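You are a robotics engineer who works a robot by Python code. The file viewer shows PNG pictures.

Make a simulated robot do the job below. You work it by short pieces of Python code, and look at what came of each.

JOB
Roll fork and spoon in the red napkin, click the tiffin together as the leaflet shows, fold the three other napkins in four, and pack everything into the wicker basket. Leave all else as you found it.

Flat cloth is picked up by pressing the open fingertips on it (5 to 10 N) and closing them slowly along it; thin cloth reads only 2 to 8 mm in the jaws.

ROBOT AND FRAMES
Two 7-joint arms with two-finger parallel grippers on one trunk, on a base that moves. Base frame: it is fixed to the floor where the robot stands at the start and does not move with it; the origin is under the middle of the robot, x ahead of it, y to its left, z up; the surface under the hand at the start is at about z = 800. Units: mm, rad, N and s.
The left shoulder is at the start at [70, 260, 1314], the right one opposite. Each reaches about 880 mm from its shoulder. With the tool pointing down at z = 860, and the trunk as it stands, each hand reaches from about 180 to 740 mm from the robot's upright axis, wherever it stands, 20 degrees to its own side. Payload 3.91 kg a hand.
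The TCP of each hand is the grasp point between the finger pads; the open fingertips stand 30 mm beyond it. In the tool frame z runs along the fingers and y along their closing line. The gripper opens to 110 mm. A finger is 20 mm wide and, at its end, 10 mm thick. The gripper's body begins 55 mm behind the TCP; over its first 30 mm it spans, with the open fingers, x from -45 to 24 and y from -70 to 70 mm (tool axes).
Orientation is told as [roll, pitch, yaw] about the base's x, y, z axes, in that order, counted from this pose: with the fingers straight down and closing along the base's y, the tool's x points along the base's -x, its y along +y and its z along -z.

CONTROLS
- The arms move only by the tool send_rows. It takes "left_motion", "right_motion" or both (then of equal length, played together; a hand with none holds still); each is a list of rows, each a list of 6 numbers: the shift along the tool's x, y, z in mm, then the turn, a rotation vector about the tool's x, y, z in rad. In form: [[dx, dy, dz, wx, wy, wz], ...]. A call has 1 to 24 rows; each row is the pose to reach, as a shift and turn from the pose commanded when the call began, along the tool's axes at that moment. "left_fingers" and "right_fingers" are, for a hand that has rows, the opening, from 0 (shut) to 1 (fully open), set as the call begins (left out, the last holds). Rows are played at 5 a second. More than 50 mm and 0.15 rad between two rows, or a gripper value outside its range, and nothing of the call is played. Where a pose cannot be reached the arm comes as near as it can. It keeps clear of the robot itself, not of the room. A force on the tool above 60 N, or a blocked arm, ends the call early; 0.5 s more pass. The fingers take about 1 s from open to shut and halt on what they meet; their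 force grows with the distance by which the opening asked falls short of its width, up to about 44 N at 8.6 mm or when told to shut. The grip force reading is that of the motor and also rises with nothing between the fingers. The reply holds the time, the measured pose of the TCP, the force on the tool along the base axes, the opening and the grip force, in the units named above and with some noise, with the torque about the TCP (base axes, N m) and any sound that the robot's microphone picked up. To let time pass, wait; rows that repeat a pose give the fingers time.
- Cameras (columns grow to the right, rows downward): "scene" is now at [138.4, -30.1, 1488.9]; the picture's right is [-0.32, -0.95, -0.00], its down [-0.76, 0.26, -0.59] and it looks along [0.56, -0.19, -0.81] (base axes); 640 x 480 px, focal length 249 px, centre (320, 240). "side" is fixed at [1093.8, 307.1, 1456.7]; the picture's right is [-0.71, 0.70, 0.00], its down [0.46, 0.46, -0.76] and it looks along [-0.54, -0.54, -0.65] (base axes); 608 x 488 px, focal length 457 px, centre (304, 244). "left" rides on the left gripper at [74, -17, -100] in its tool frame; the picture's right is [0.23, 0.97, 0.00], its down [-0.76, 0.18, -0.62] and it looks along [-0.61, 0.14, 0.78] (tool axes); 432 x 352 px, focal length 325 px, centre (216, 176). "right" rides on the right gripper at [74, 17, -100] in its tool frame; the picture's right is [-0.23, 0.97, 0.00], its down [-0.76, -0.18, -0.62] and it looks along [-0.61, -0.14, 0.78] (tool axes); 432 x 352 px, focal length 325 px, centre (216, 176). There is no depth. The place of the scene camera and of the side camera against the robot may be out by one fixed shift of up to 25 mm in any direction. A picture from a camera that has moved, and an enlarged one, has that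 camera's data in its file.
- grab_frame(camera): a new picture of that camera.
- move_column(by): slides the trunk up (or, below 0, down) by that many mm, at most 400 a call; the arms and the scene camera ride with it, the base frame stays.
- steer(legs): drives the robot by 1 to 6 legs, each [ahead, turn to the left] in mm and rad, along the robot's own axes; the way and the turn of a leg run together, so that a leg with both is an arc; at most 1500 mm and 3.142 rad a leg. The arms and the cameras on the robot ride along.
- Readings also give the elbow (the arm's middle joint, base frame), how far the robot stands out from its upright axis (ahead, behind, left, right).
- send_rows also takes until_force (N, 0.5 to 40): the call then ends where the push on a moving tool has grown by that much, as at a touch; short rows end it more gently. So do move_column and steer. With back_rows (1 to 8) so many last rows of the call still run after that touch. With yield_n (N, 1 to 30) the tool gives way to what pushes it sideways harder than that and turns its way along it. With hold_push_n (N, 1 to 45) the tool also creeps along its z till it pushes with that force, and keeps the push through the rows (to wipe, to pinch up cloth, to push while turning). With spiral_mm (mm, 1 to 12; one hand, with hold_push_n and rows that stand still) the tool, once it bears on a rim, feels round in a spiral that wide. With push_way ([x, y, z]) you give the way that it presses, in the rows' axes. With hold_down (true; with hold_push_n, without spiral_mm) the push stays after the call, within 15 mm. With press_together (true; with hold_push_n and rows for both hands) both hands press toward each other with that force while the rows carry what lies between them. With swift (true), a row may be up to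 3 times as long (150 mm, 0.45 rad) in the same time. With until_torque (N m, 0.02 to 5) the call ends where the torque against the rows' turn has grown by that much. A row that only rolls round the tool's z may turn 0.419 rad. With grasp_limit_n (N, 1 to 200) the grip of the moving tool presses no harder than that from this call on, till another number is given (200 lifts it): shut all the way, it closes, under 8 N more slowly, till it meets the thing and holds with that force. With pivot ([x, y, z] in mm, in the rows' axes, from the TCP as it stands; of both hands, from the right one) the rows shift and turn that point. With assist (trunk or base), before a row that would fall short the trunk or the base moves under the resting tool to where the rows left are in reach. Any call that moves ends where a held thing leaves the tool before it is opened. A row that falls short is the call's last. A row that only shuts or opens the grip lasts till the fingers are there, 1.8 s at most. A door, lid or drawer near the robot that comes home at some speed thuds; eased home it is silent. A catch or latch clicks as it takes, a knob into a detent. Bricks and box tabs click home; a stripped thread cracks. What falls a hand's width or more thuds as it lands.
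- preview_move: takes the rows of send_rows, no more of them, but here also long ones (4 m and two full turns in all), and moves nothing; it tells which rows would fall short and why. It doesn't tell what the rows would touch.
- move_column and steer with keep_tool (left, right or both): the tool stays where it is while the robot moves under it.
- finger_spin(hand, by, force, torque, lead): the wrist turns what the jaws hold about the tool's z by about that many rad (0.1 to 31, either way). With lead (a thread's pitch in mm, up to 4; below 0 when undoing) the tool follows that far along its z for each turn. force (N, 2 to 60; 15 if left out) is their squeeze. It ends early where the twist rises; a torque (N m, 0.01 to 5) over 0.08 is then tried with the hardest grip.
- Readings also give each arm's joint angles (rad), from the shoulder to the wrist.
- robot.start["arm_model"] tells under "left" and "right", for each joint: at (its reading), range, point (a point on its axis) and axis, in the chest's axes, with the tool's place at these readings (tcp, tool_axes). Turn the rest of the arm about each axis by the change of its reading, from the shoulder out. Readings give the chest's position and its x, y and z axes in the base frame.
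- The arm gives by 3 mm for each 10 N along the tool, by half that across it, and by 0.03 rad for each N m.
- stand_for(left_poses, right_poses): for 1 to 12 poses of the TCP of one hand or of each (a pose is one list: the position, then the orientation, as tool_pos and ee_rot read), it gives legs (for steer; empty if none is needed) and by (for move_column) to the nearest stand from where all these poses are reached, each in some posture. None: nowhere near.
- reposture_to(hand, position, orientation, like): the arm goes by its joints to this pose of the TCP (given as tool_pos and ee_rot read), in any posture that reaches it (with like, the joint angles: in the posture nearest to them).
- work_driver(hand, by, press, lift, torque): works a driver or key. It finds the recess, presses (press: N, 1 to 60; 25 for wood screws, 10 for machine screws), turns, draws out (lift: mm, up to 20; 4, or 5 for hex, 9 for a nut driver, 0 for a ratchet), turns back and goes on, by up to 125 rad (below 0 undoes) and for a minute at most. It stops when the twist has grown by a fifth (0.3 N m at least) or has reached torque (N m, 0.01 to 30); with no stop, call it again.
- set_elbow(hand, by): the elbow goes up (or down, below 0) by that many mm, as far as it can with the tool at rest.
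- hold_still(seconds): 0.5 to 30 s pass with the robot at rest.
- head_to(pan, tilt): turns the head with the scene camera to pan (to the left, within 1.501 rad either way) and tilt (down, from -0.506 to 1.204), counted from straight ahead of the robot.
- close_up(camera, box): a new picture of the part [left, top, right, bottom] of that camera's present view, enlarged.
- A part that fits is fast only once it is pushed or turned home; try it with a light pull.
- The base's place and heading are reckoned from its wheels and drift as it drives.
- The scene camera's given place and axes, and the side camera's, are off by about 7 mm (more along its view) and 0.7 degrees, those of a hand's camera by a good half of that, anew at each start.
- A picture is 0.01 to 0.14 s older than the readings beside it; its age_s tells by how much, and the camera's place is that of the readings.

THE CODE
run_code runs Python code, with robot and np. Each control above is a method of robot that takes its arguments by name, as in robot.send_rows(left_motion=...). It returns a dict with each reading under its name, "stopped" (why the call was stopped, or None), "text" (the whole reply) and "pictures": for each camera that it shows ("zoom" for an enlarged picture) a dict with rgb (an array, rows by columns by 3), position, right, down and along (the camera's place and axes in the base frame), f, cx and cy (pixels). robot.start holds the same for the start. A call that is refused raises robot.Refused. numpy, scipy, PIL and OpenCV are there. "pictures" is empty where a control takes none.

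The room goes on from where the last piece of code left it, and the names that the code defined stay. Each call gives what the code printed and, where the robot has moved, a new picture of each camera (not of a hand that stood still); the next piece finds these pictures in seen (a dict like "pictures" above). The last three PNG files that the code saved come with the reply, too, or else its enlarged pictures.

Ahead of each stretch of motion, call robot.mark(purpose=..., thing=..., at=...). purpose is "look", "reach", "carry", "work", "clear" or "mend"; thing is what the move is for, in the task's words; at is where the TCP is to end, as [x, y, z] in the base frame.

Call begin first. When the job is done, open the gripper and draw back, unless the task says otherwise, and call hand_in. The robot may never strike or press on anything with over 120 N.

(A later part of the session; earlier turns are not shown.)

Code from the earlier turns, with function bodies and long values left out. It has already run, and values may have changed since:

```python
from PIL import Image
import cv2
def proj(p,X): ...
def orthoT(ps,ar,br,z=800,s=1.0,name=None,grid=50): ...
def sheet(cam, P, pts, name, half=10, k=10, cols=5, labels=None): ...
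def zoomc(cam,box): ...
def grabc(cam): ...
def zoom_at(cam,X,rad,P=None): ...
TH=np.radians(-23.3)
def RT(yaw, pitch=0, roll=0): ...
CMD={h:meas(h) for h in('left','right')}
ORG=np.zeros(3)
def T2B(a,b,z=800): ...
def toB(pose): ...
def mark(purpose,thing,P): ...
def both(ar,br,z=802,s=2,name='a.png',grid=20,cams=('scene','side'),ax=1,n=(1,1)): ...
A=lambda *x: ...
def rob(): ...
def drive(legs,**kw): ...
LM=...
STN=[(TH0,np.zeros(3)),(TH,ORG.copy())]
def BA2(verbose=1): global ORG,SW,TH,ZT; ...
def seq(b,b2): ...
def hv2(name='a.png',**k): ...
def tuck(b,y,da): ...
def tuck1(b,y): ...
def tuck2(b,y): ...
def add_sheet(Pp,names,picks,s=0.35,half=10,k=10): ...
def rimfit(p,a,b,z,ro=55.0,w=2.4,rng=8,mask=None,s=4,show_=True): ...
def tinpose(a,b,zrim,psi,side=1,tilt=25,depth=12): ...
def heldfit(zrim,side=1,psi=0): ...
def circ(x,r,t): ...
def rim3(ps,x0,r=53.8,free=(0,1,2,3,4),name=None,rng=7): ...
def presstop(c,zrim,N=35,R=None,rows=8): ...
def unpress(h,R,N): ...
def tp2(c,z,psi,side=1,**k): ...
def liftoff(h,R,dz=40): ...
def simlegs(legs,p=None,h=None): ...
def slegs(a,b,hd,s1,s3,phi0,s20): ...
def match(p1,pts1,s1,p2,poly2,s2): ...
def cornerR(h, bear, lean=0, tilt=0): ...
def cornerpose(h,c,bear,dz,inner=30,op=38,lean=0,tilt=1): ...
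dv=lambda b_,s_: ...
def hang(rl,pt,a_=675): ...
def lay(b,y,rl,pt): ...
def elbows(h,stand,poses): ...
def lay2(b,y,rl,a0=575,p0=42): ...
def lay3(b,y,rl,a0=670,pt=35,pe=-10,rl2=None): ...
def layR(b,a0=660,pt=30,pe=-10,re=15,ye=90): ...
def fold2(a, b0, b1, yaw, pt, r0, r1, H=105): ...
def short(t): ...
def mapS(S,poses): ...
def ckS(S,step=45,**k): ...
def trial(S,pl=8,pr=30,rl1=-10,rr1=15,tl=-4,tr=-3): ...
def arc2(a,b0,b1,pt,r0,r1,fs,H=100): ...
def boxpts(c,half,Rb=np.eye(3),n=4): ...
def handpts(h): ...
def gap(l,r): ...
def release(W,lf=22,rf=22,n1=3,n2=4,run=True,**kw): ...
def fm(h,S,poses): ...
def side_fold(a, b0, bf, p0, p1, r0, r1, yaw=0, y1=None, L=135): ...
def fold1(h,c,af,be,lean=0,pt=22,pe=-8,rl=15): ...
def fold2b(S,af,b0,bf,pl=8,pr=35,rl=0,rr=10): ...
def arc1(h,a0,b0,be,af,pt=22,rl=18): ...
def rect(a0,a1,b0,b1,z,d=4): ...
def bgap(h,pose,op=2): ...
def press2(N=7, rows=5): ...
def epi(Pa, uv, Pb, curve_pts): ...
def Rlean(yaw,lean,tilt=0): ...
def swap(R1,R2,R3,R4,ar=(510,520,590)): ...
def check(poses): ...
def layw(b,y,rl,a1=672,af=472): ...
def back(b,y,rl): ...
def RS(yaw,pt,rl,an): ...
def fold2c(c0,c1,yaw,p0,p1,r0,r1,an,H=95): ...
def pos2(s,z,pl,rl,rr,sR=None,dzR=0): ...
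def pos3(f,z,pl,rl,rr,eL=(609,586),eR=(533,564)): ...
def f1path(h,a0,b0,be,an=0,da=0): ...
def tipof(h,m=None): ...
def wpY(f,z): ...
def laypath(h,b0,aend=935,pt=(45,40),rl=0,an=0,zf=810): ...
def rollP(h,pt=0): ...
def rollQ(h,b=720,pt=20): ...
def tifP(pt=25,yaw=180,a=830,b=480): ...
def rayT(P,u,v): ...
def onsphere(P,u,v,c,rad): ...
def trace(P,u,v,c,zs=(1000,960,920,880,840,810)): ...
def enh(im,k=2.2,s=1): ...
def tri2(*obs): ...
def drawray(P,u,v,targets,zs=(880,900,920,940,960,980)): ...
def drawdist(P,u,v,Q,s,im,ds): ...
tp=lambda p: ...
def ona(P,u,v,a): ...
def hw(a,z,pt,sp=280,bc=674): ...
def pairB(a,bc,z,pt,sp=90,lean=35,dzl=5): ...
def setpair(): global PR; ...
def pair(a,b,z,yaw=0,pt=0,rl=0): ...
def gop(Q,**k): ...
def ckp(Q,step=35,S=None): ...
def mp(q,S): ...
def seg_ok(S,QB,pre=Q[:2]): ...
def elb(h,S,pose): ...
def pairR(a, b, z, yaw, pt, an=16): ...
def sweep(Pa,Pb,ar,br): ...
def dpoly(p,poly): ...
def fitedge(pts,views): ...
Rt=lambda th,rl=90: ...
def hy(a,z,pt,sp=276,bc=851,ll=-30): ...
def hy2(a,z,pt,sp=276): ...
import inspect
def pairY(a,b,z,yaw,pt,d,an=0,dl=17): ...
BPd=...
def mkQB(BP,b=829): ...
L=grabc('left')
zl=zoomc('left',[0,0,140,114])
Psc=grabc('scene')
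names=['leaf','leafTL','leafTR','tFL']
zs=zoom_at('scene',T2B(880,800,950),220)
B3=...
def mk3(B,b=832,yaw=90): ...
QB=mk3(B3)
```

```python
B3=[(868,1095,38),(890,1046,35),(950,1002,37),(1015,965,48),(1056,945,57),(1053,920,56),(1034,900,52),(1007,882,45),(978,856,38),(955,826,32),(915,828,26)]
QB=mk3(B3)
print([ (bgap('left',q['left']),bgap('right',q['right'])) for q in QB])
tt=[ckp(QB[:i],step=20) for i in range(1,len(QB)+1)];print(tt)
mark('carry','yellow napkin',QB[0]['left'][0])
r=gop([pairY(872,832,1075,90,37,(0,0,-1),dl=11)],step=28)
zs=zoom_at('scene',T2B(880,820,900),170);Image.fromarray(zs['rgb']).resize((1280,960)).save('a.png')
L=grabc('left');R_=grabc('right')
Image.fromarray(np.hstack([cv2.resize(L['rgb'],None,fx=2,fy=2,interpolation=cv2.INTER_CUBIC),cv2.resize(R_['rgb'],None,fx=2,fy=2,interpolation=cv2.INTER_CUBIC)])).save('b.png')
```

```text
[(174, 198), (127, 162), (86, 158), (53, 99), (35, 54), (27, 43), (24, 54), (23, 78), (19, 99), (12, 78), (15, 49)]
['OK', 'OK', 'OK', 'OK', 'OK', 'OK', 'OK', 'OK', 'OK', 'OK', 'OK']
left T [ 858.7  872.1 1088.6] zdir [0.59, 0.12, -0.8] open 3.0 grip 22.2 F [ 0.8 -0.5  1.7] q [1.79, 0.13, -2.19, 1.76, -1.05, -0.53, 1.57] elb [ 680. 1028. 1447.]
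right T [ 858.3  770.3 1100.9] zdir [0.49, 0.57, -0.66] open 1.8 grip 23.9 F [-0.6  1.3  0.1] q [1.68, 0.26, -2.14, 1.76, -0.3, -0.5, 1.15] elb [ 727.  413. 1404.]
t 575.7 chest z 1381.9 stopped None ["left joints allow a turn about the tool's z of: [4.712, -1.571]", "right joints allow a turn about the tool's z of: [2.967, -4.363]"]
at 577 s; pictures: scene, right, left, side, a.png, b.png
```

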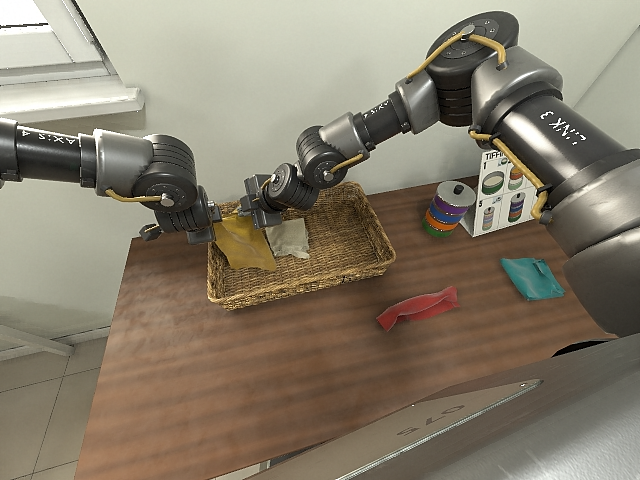

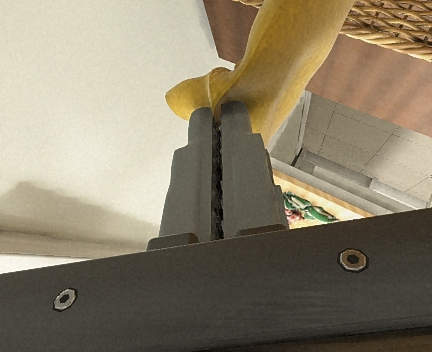

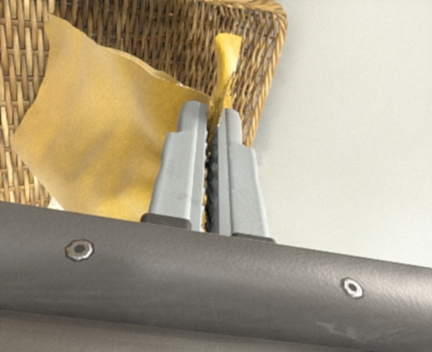

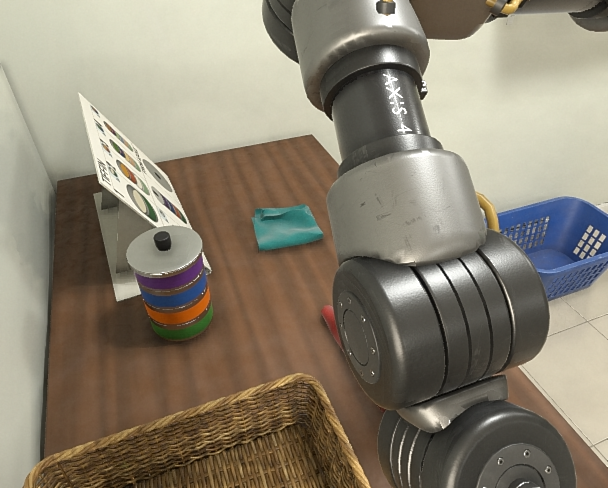

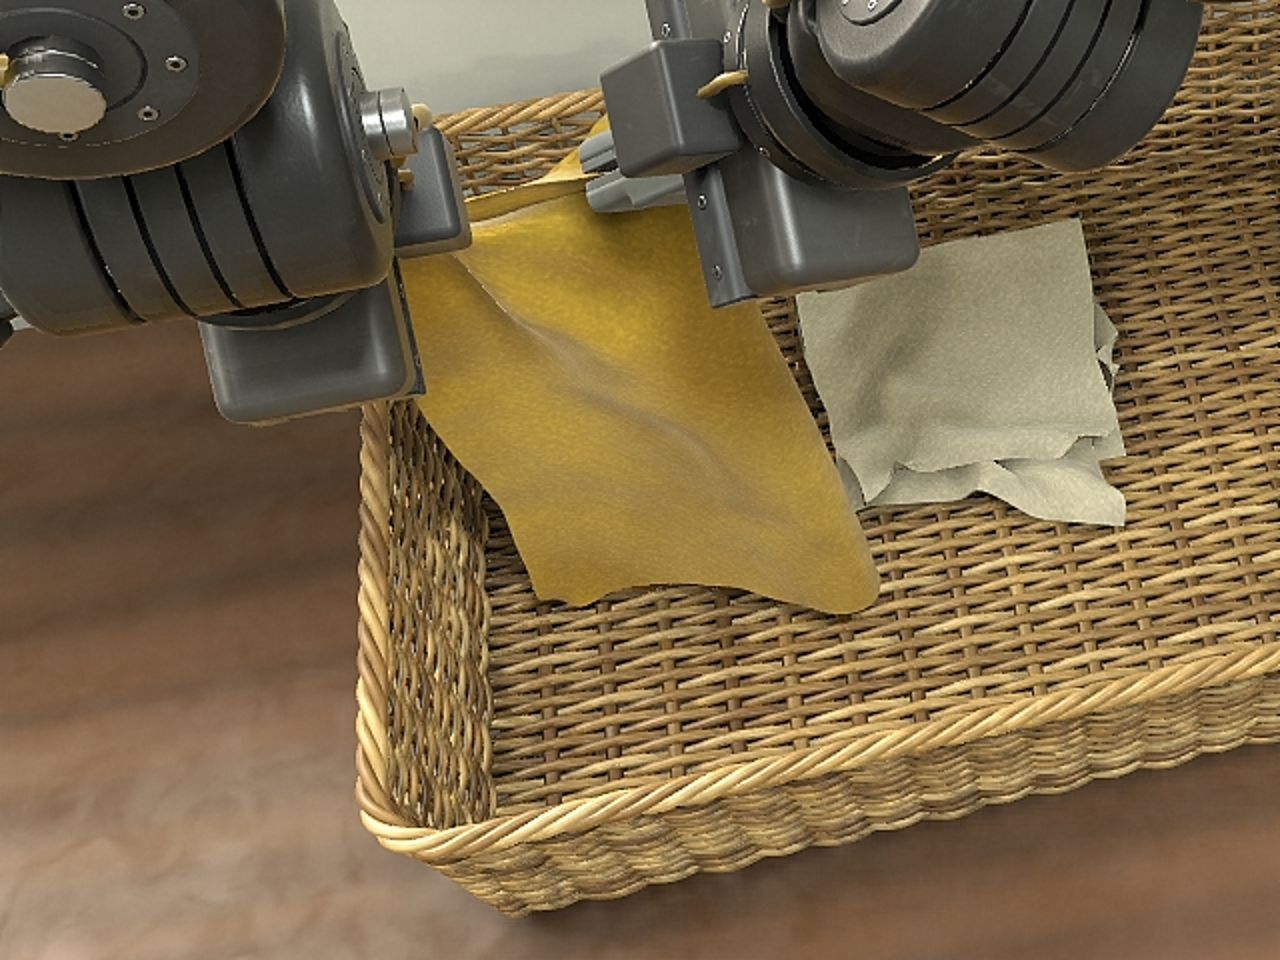

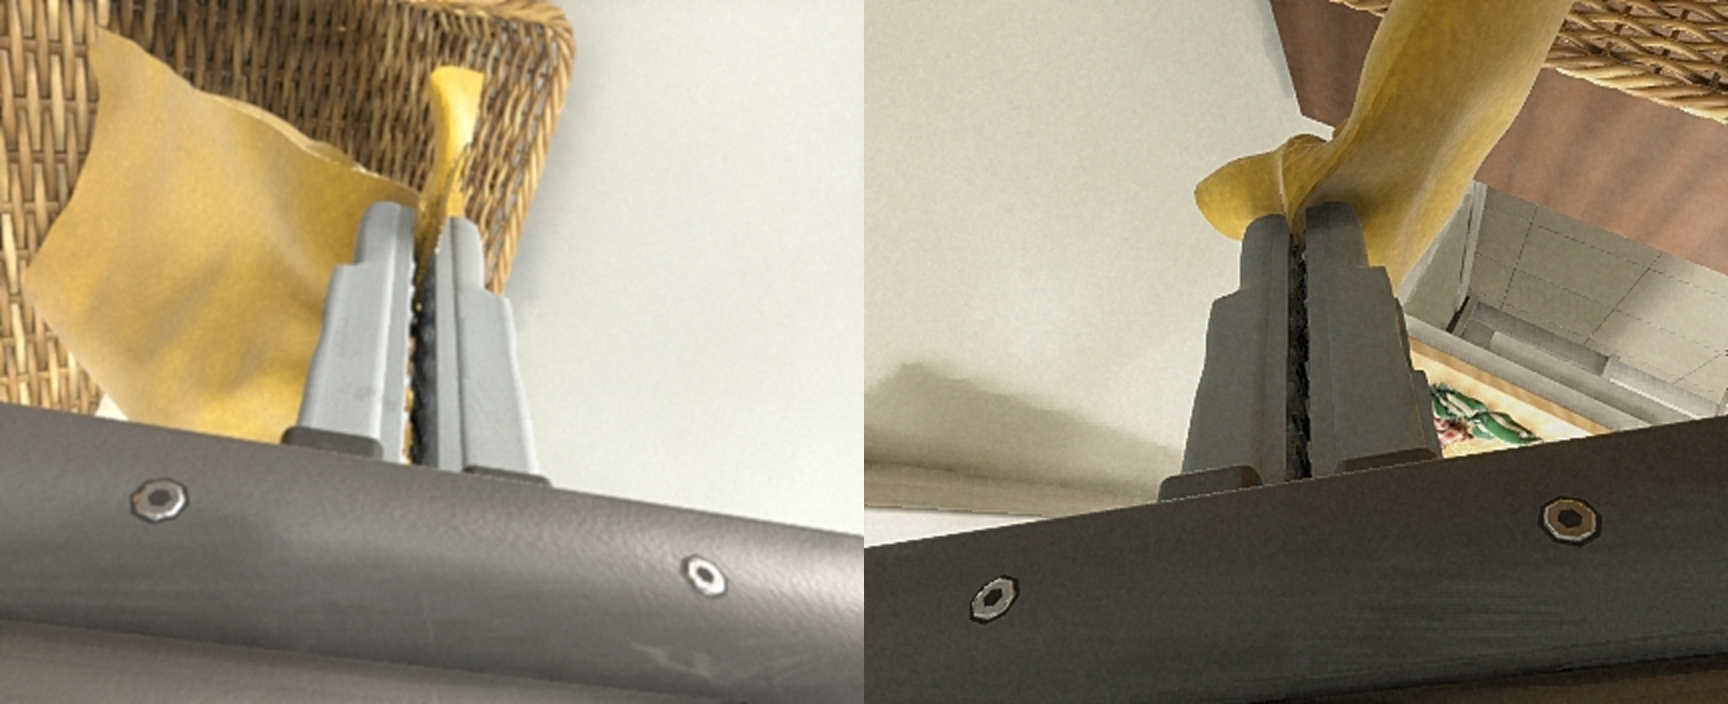

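```python
print(tipof('left'),tipof('right'))
print(tri2((L,50,14),(zs,537/2,597/2)),tri2((L,50,14),(zs,578/2,605/2)))
print(tri2((L,12,138),(zs,845/2,612/2)),tri2((L,12,138),(zs,877/2,590/2)))
print(tri2((L,46,78),(zs,700/2,585/2)))
```

```text
[ 876.5  875.7 1064.7] [ 873.1  787.5 1081.2]
(array([873.6, 876.6, 842.7]), [1.3, 1.3]) (array([884.9, 869. , 808.8]), [1.3, 1.3])
(array([840.7, 752.7, 826.6]), [0.8, 0.8]) (array([847.7, 741.8, 816.3]), [7.8, 7.8])
(array([875.2, 812.8, 820.3]), [0.0, 0.0])
at 577 s; pictures: none, as the robot has not moved
```

```python
B3=[(900,1058,35),(927,1028,35),(976,995,39),(1025,962,49),(1056,943,57),(1053,920,56),(1034,900,52),(1007,882,45),(978,856,38),(950,826,32),(912,828,26)]
D3=[(0,0,-1),(-0.1,0,-1),(-0.3,0,-1),(-0.4,0,-1),(-0.5,0,-1),(-0.3,0,-1),(0.1,0,-1),(0.5,0,-1),(1,0,-0.8),(1,0,0),(1,0,0)]
def mk3(B,b=833,yaw=90): return [pairY(a,b,z,yaw,pt,d,dl=20) for (a,z,pt),d in zip(B,D3)]
QB=mk3(B3)
print([ (bgap('left',q['left']),bgap('right',q['right']),gap(toB(q['left']),toB(q['right']))) for q in QB])
tt=[ckp(QB[:i],step=20) for i in range(5,len(QB)+1)];print(tt)
if all(t=='OK' for t in tt):
    mark('work','yellow napkin',QB[4]['left'][0])
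    r=gop(QB[:5],step=20)
    zs=zoom_at('scene',T2B(950,820,850),170);Image.fromarray(zs['rgb']).resize((1280,960)).save('a.png')
    both((840,1090),(700,930),811,3,'c.png',cams=('scene',))
```

```text
[(134, 181, 41.9), (106, 168, 42.0), (75, 149, 42.5), (47, 92, 43.1), (31, 54, 43.7), (25, 45, 43.2), (22, 56, 42.2), (22, 81, 41.5), (18, 96, 41.5), (13, 68, 42.5), (14, 42, 42.7)]
['OK', 'OK', 'OK', 'OK', 'OK', 'OK', 'OK']
left T [1029.3  873.8  949. ] zdir [0.83, 0.12, -0.54] open 3.0 grip 22.5 F [ 2.1 -2.2  2.4] q [1.26, -0.02, -2.22, 0.74, -0.31, -0.6, 0.79] elb [ 666.  970. 1250.]
right T [1037.2  771.2  966.4] zdir [0.69, 0.57, -0.45] open 1.8 grip 24.9 F [-0.4  2.5 -0.4] q [1.17, -0.03, -2.14, 0.54, 0.16, -0.03, 0.62] elb [ 687.  519. 1217.]
t 579.8 chest z 1381.4 stopped None ["left joints allow a turn about the tool's z of: [4.189, -4.712]", "right joints allow a turn about the tool's z of: [4.887, -4.014]"]
at 580 s; pictures: scene, right, left, side, a.png, c.png
```

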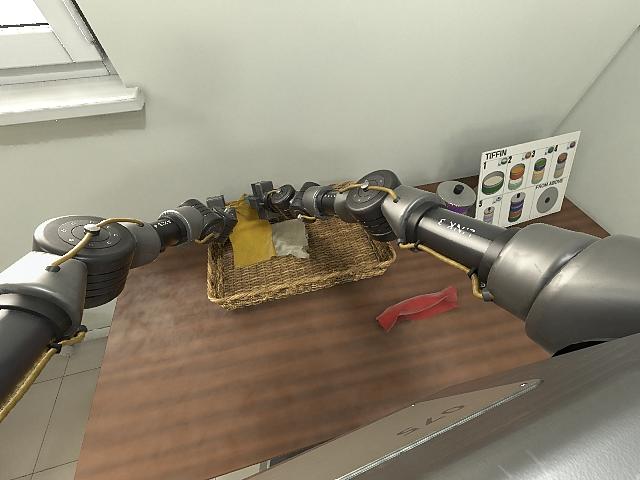

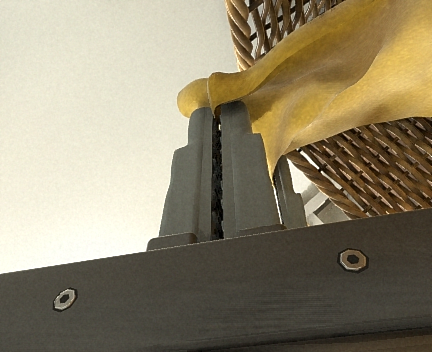

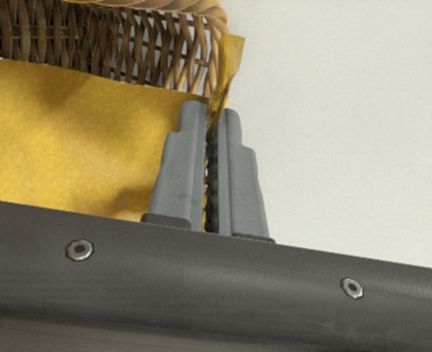

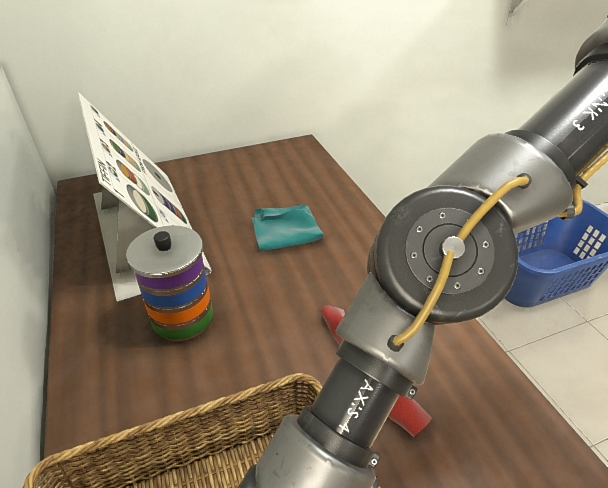

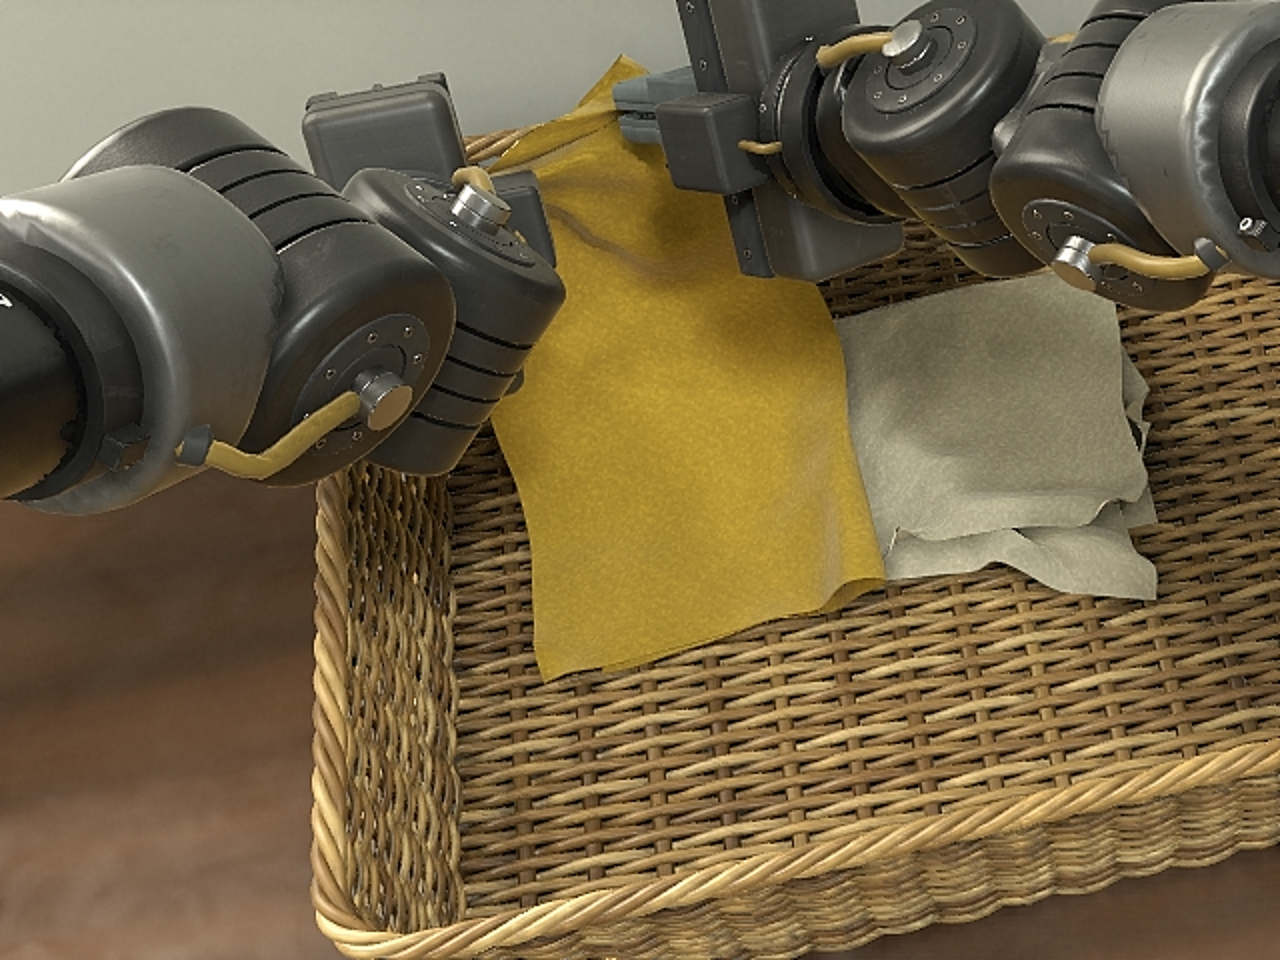

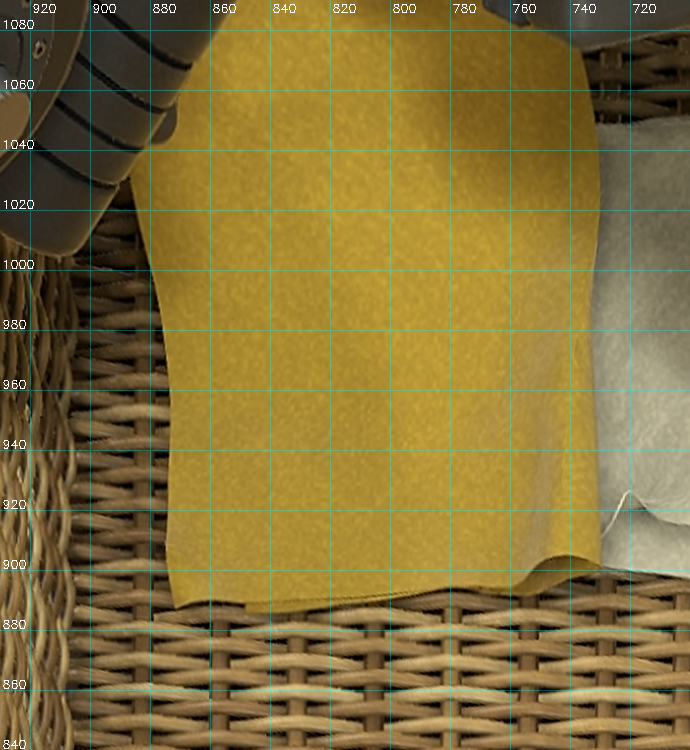

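```python
B4=[(1050,920,56,828),(1028,900,51,823),(1000,882,44,820),(968,856,38,818),(937,827,32,818),(897,829,26,818)]
QB=[pairY(a,b,z,90,pt,d,dl=22) for (a,z,pt,b),d in zip(B4,D3[5:])]
print([ (bgap('left',q['left']),bgap('right',q['right']),gap(toB(q['left']),toB(q['right']))) for q in QB])
tt=[ckp(QB[:i],step=20) for i in range(1,len(QB)+1)];print(tt)
if all(t=='OK' for t in tt):
    mark('work','yellow napkin',QB[4]['left'][0])
    r=gop(QB[:5],step=20)
    zs=zoom_at('scene',T2B(950,810,830),150);Image.fromarray(zs['rgb']).resize((1280,960)).save('a.png')
    L=grabc('left');R_=grabc('right')
    Image.fromarray(np.hstack([cv2.resize(L['rgb'],None,fx=2,fy=2,interpolation=cv2.INTER_CUBIC),cv2.resize(R_['rgb'],None,fx=2,fy=2,interpolation=cv2.INTER_CUBIC)])).save('b.png')
    hv2('c.png',z=813,half=110,s=3)
```

```text
[(29, 48, 43.0), (32, 62, 41.9), (30, 88, 41.3), (18, 85, 41.4), (7, 55, 42.6), (18, 27, 42.7)]
['OK', 'OK', 'OK', 'OK', 'OK', 'OK']
left T [932.6 859.2 849.5] zdir [0.53, 0.12, -0.84] open 3.0 grip 22.4 F [ 0.4 -2.   0.9] q [1.16, -0.04, -2.06, 0.71, -0.63, -0.42, 0.76] elb [ 651.  959. 1216.]
right T [910.7 757.1 850.9] zdir [0.43, 0.57, -0.7] open 1.8 grip 24.1 F [0.3 2.1 0.3] q [1.09, 0.09, -2.1, 0.87, -0.04, -0.06, 0.75] elb [ 679.  472. 1193.]
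t 582.5 chest z 1380.9 stopped None ["left joints allow a turn about the tool's z of: [4.189, -4.538]", "right joints allow a turn about the tool's z of: [4.189, -4.189]"]
at 583 s; pictures: scene, right, left, side, a.png, b.png, c.png
```

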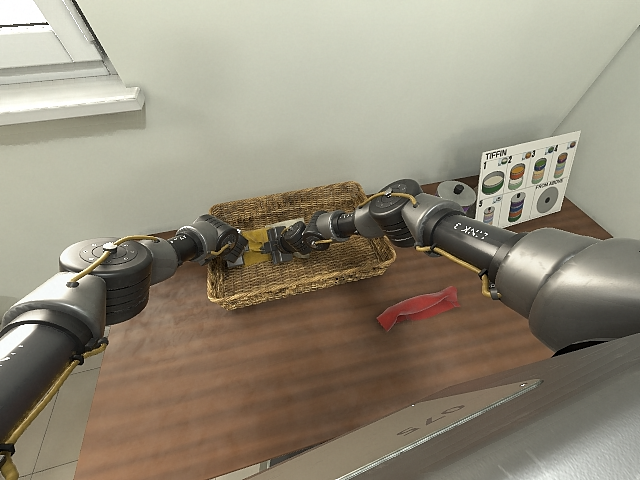

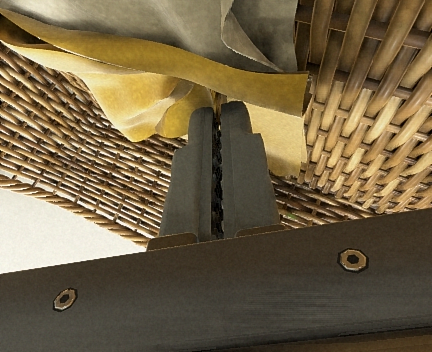

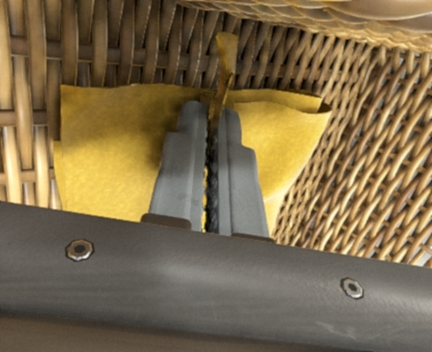

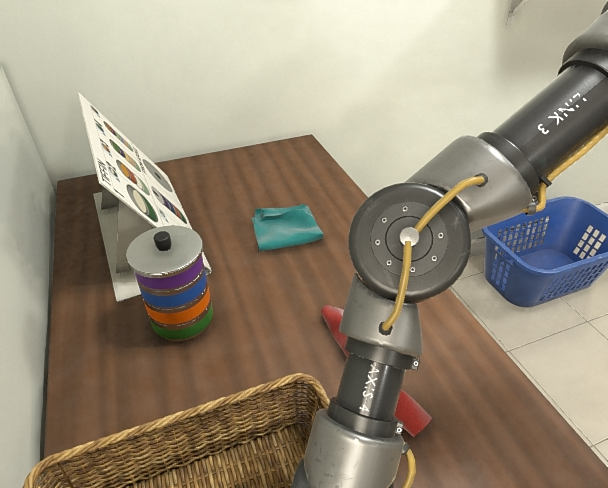

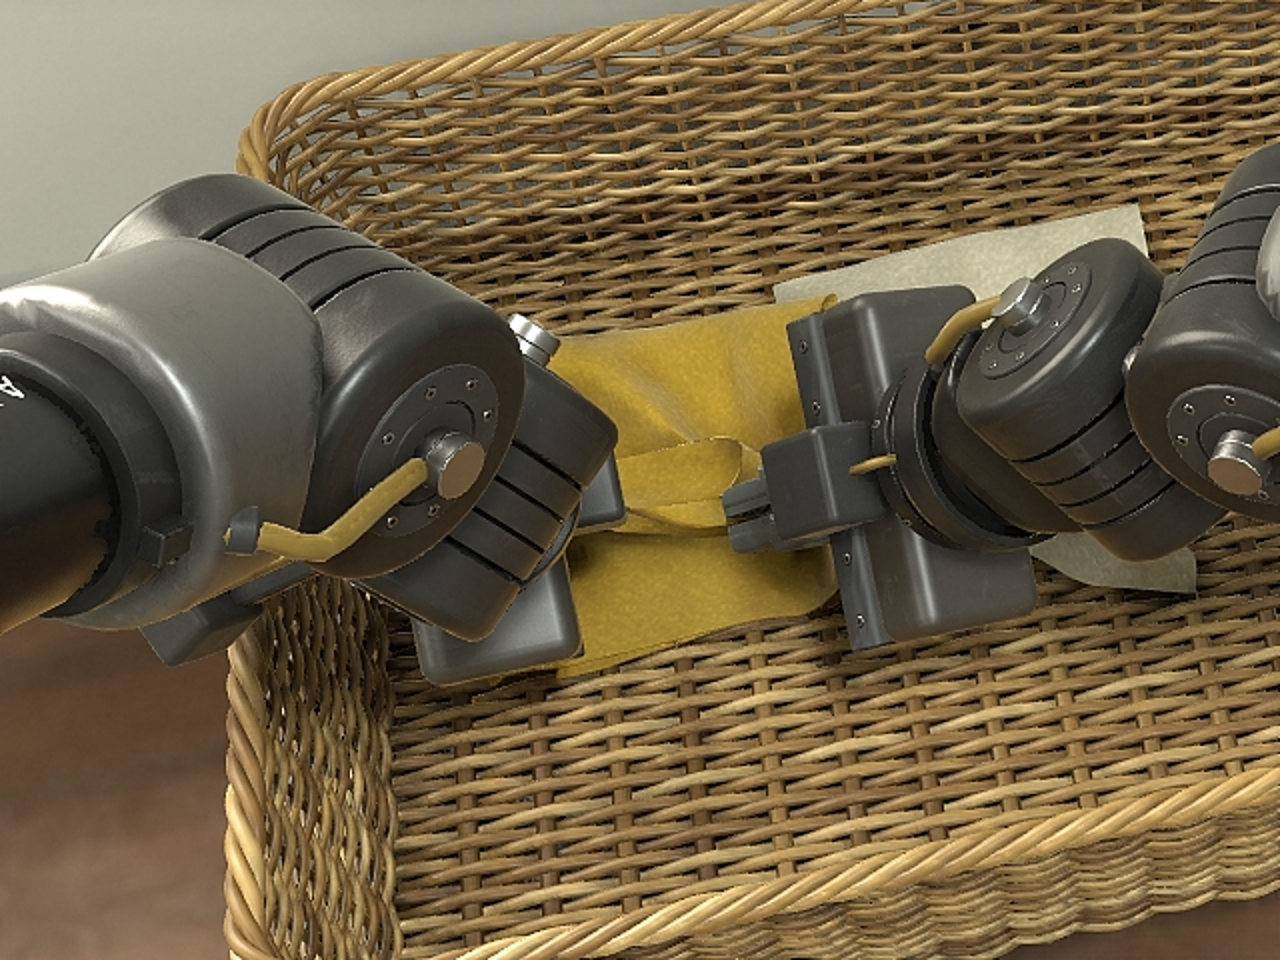

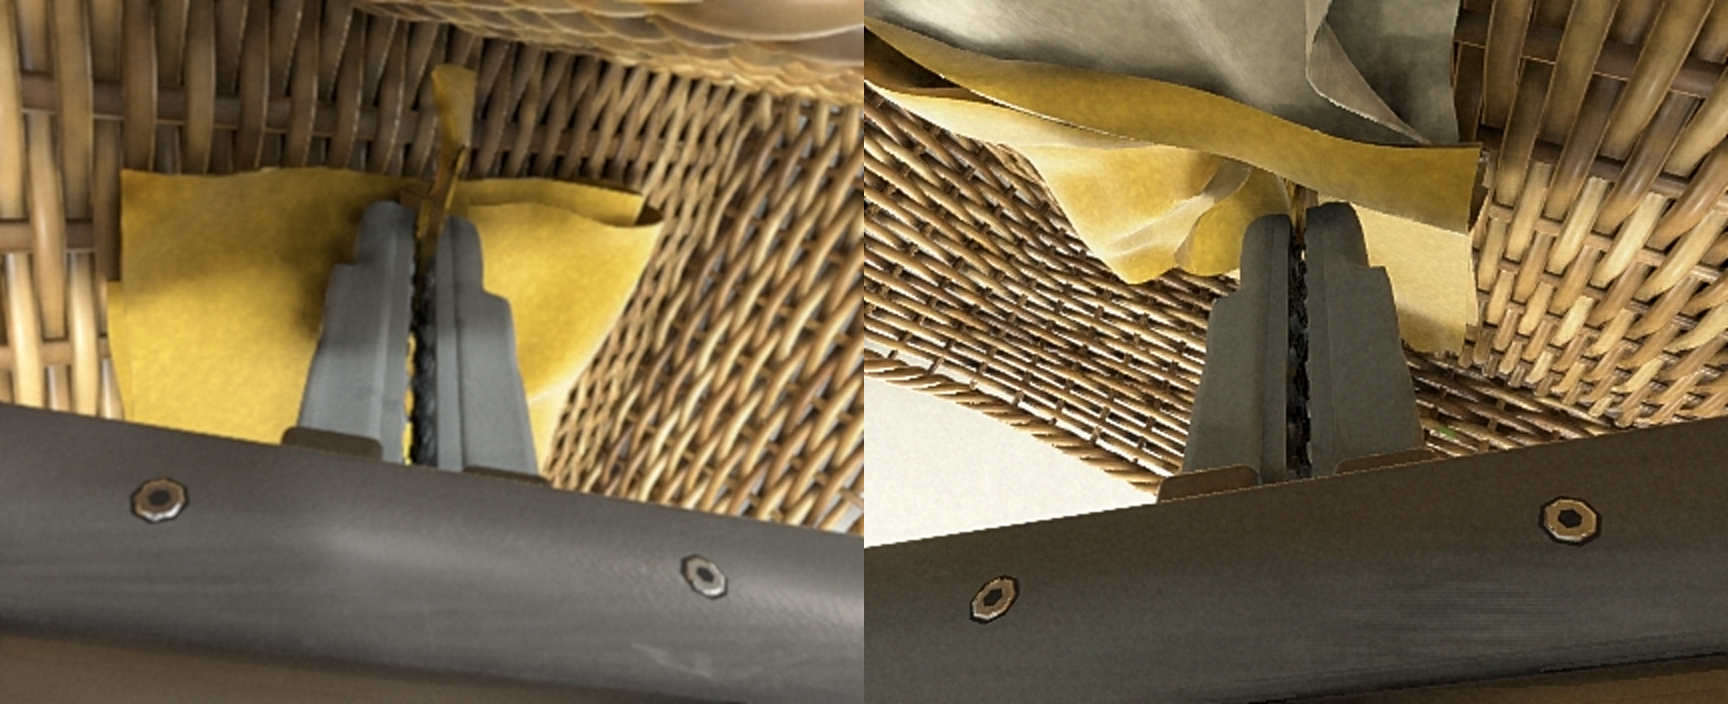

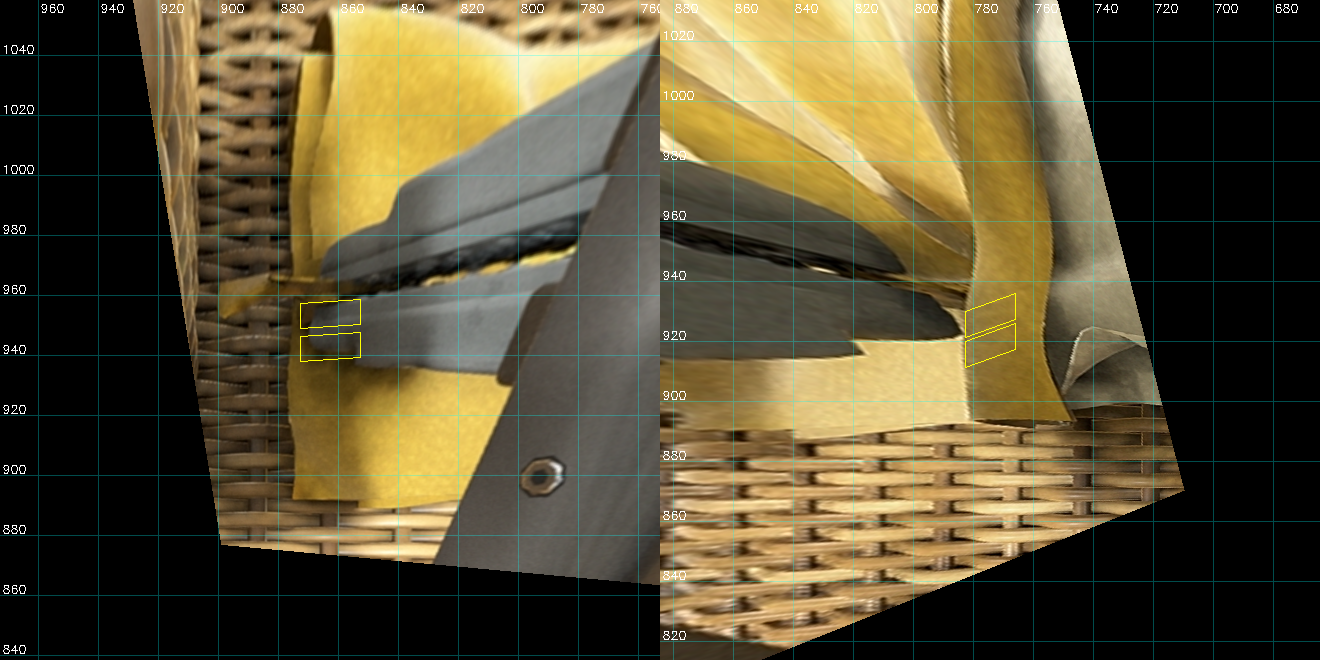

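```python
W=[pairY(930,818,829,90,30,(1,0,0),dl=22),pairY(893,818,828,90,24,(1,0,0),dl=22),pairY(878,816,850,90,22,(1,0,0),dl=16),pairY(870,812,925,90,22,(1,0,0),dl=0)]
print([ (bgap('left',q['left'],24),bgap('right',q['right'],24)) for q in W])
mark('clear','yellow napkin',W[-1]['left'][0])
r=release({h:[q[h] for q in W] for h in CMD},lf=24,rf=24,n1=2,n2=8)
zs=zoom_at('scene',T2B(950,810,830),150);Image.fromarray(zs['rgb']).resize((1280,960)).save('a.png')
L=grabc('left');R_=grabc('right')
Image.fromarray(np.hstack([cv2.resize(L['rgb'],None,fx=2,fy=2,interpolation=cv2.INTER_CUBIC),cv2.resize(R_['rgb'],None,fx=2,fy=2,interpolation=cv2.INTER_CUBIC)])).save('b.png')
```

```text
[(12, 52), (20, 27), (34, 28), (53, 62)]
OK [42.3, 42.6, 42.6, 42.7, 43.2, 42.8, 42.1, 41.9, 42.2, 43.7]
left T [860.5 853.6 950.5] zdir [0.37, 0.12, -0.92] open 24.0 grip 0.1 F [ 0.2 -0.4  0.8] q [1.36, 0.13, -1.9, 1.28, -1.1, -0.49, 1.09] elb [ 676. 1020. 1294.]
right T [859.7 749.5 950.5] zdir [0.31, 0.57, -0.76] open 23.8 grip 0.1 F [-0.2  0.8 -0.1] q [1.33, 0.26, -2.04, 1.4, -0.29, -0.2, 0.98] elb [ 713.  410. 1280.]
t 585.0 chest z 1382.6 stopped None ["left joints allow a turn about the tool's z of: [4.363, -5.236]", "right joints allow a turn about the tool's z of: [3.491, -4.363]"]
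at 585 s; pictures: scene, right, left, side, a.png, b.png
```

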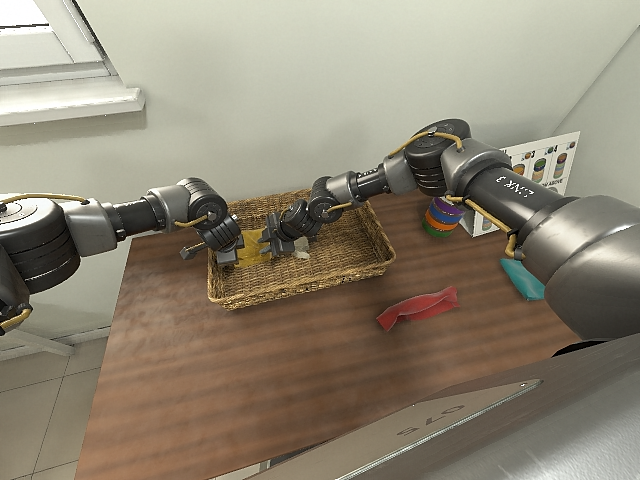

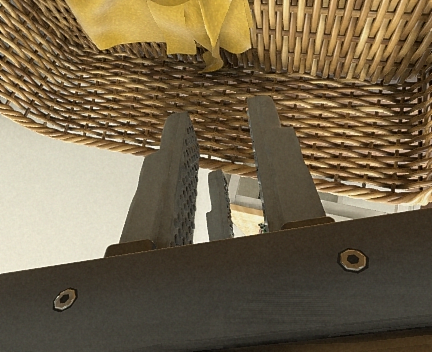

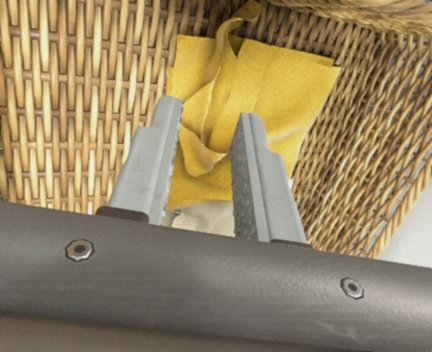

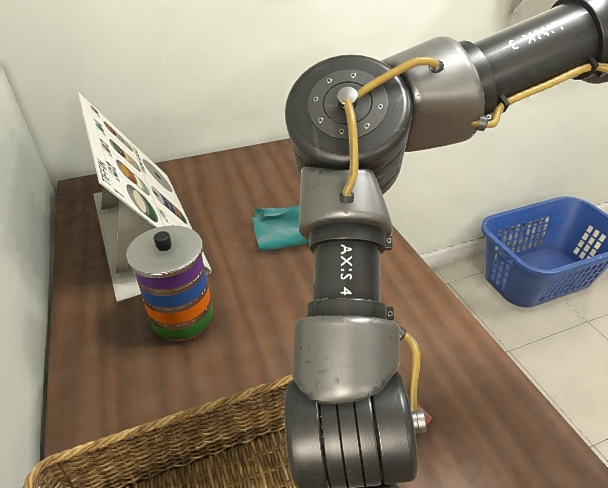

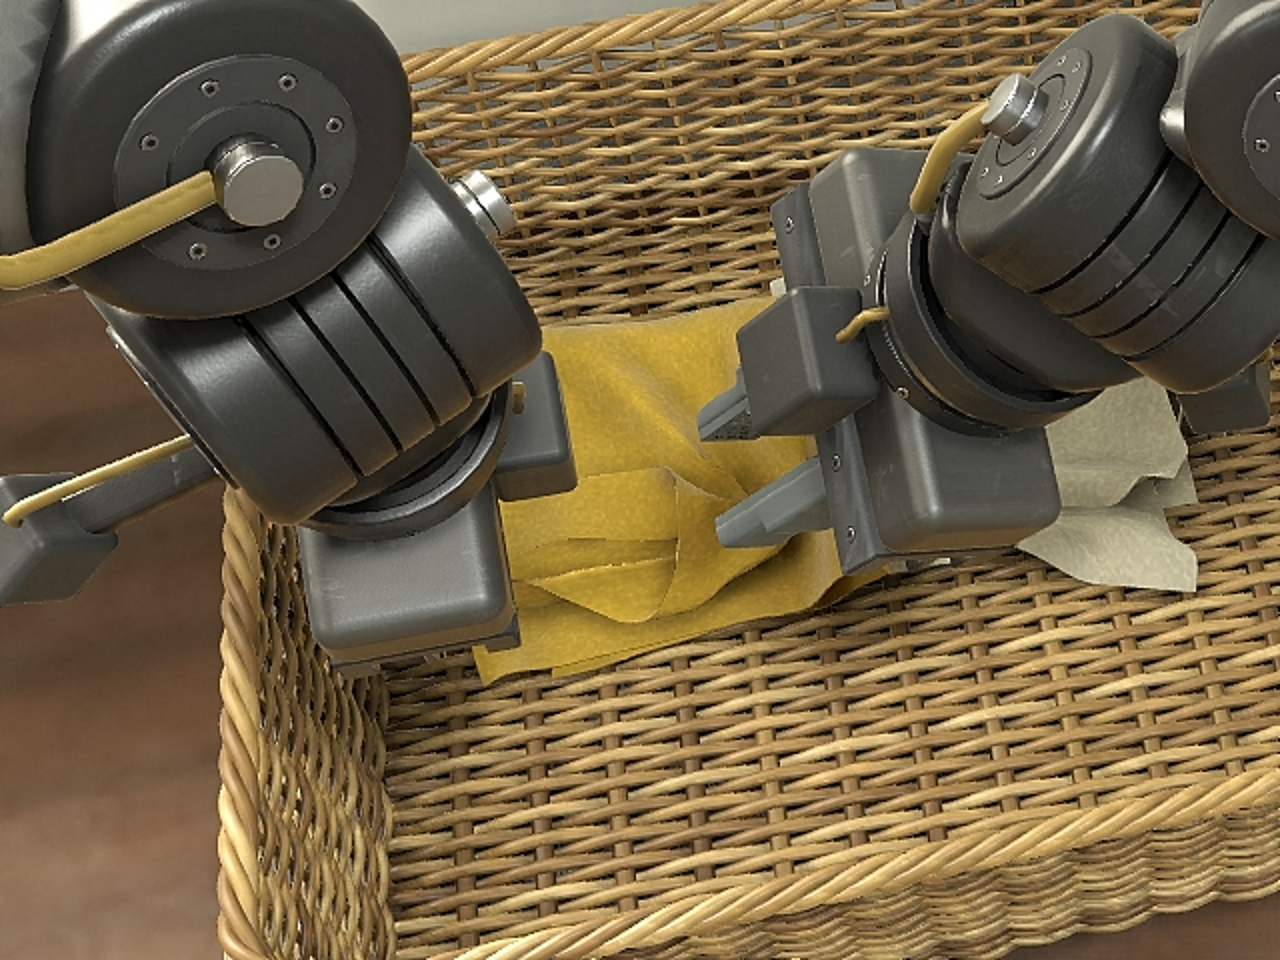

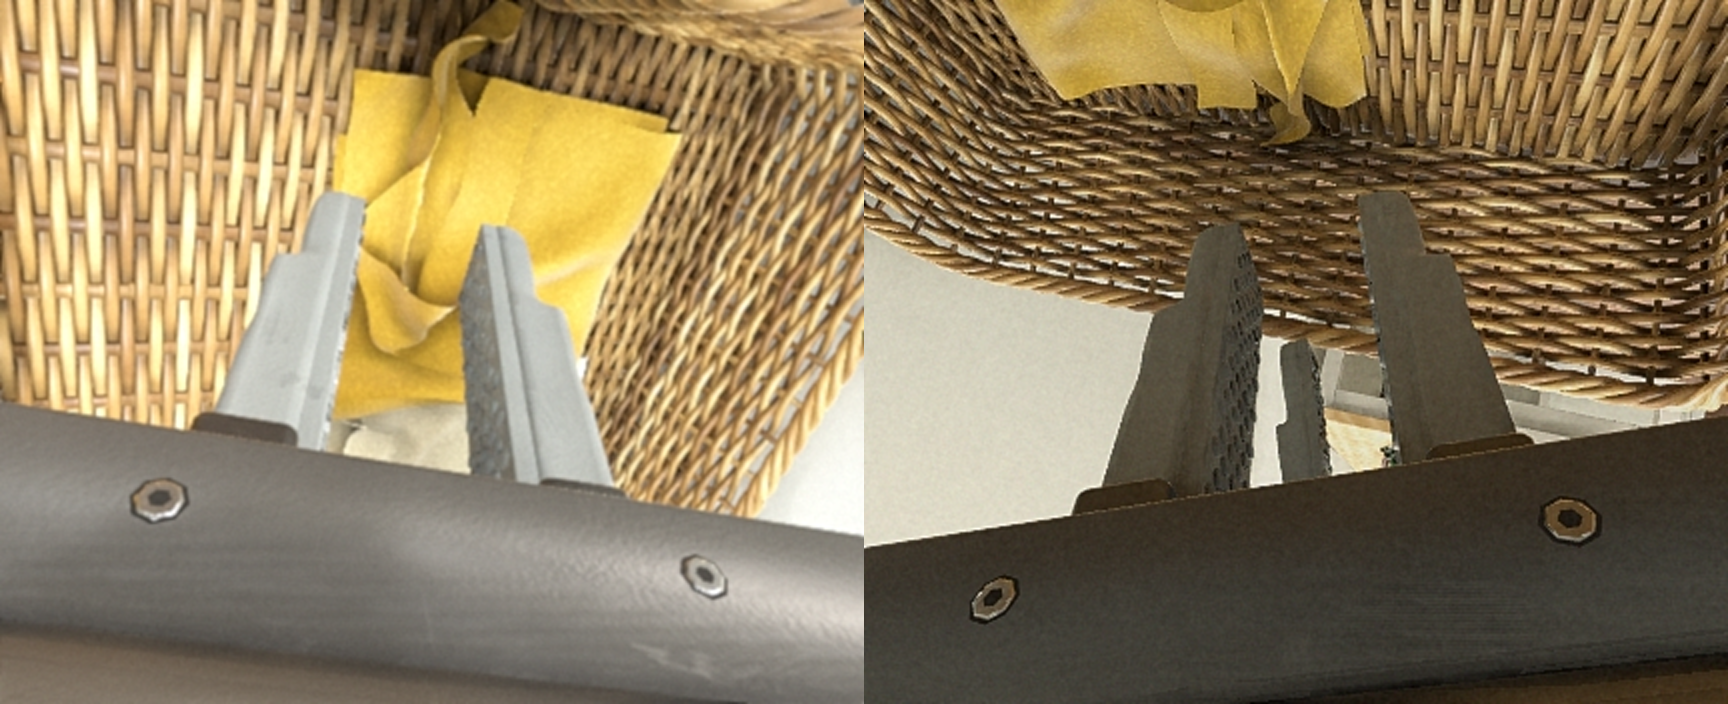

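```python
zl=zoomc('left',[130,0,380,204]);Image.fromarray(enh(zl['rgb'],1.8,3)).save('a.png')
zr=zoomc('right',[60,0,270,171]);Image.fromarray(enh(zr['rgb'],1.8,3)).save('b.png')
L=grabc('left')
orthoT([L,zl],(860,1070),(700,930),816,4,'c.png',20)
```

```text
at 585 s; pictures: a.png, b.png, c.png
```

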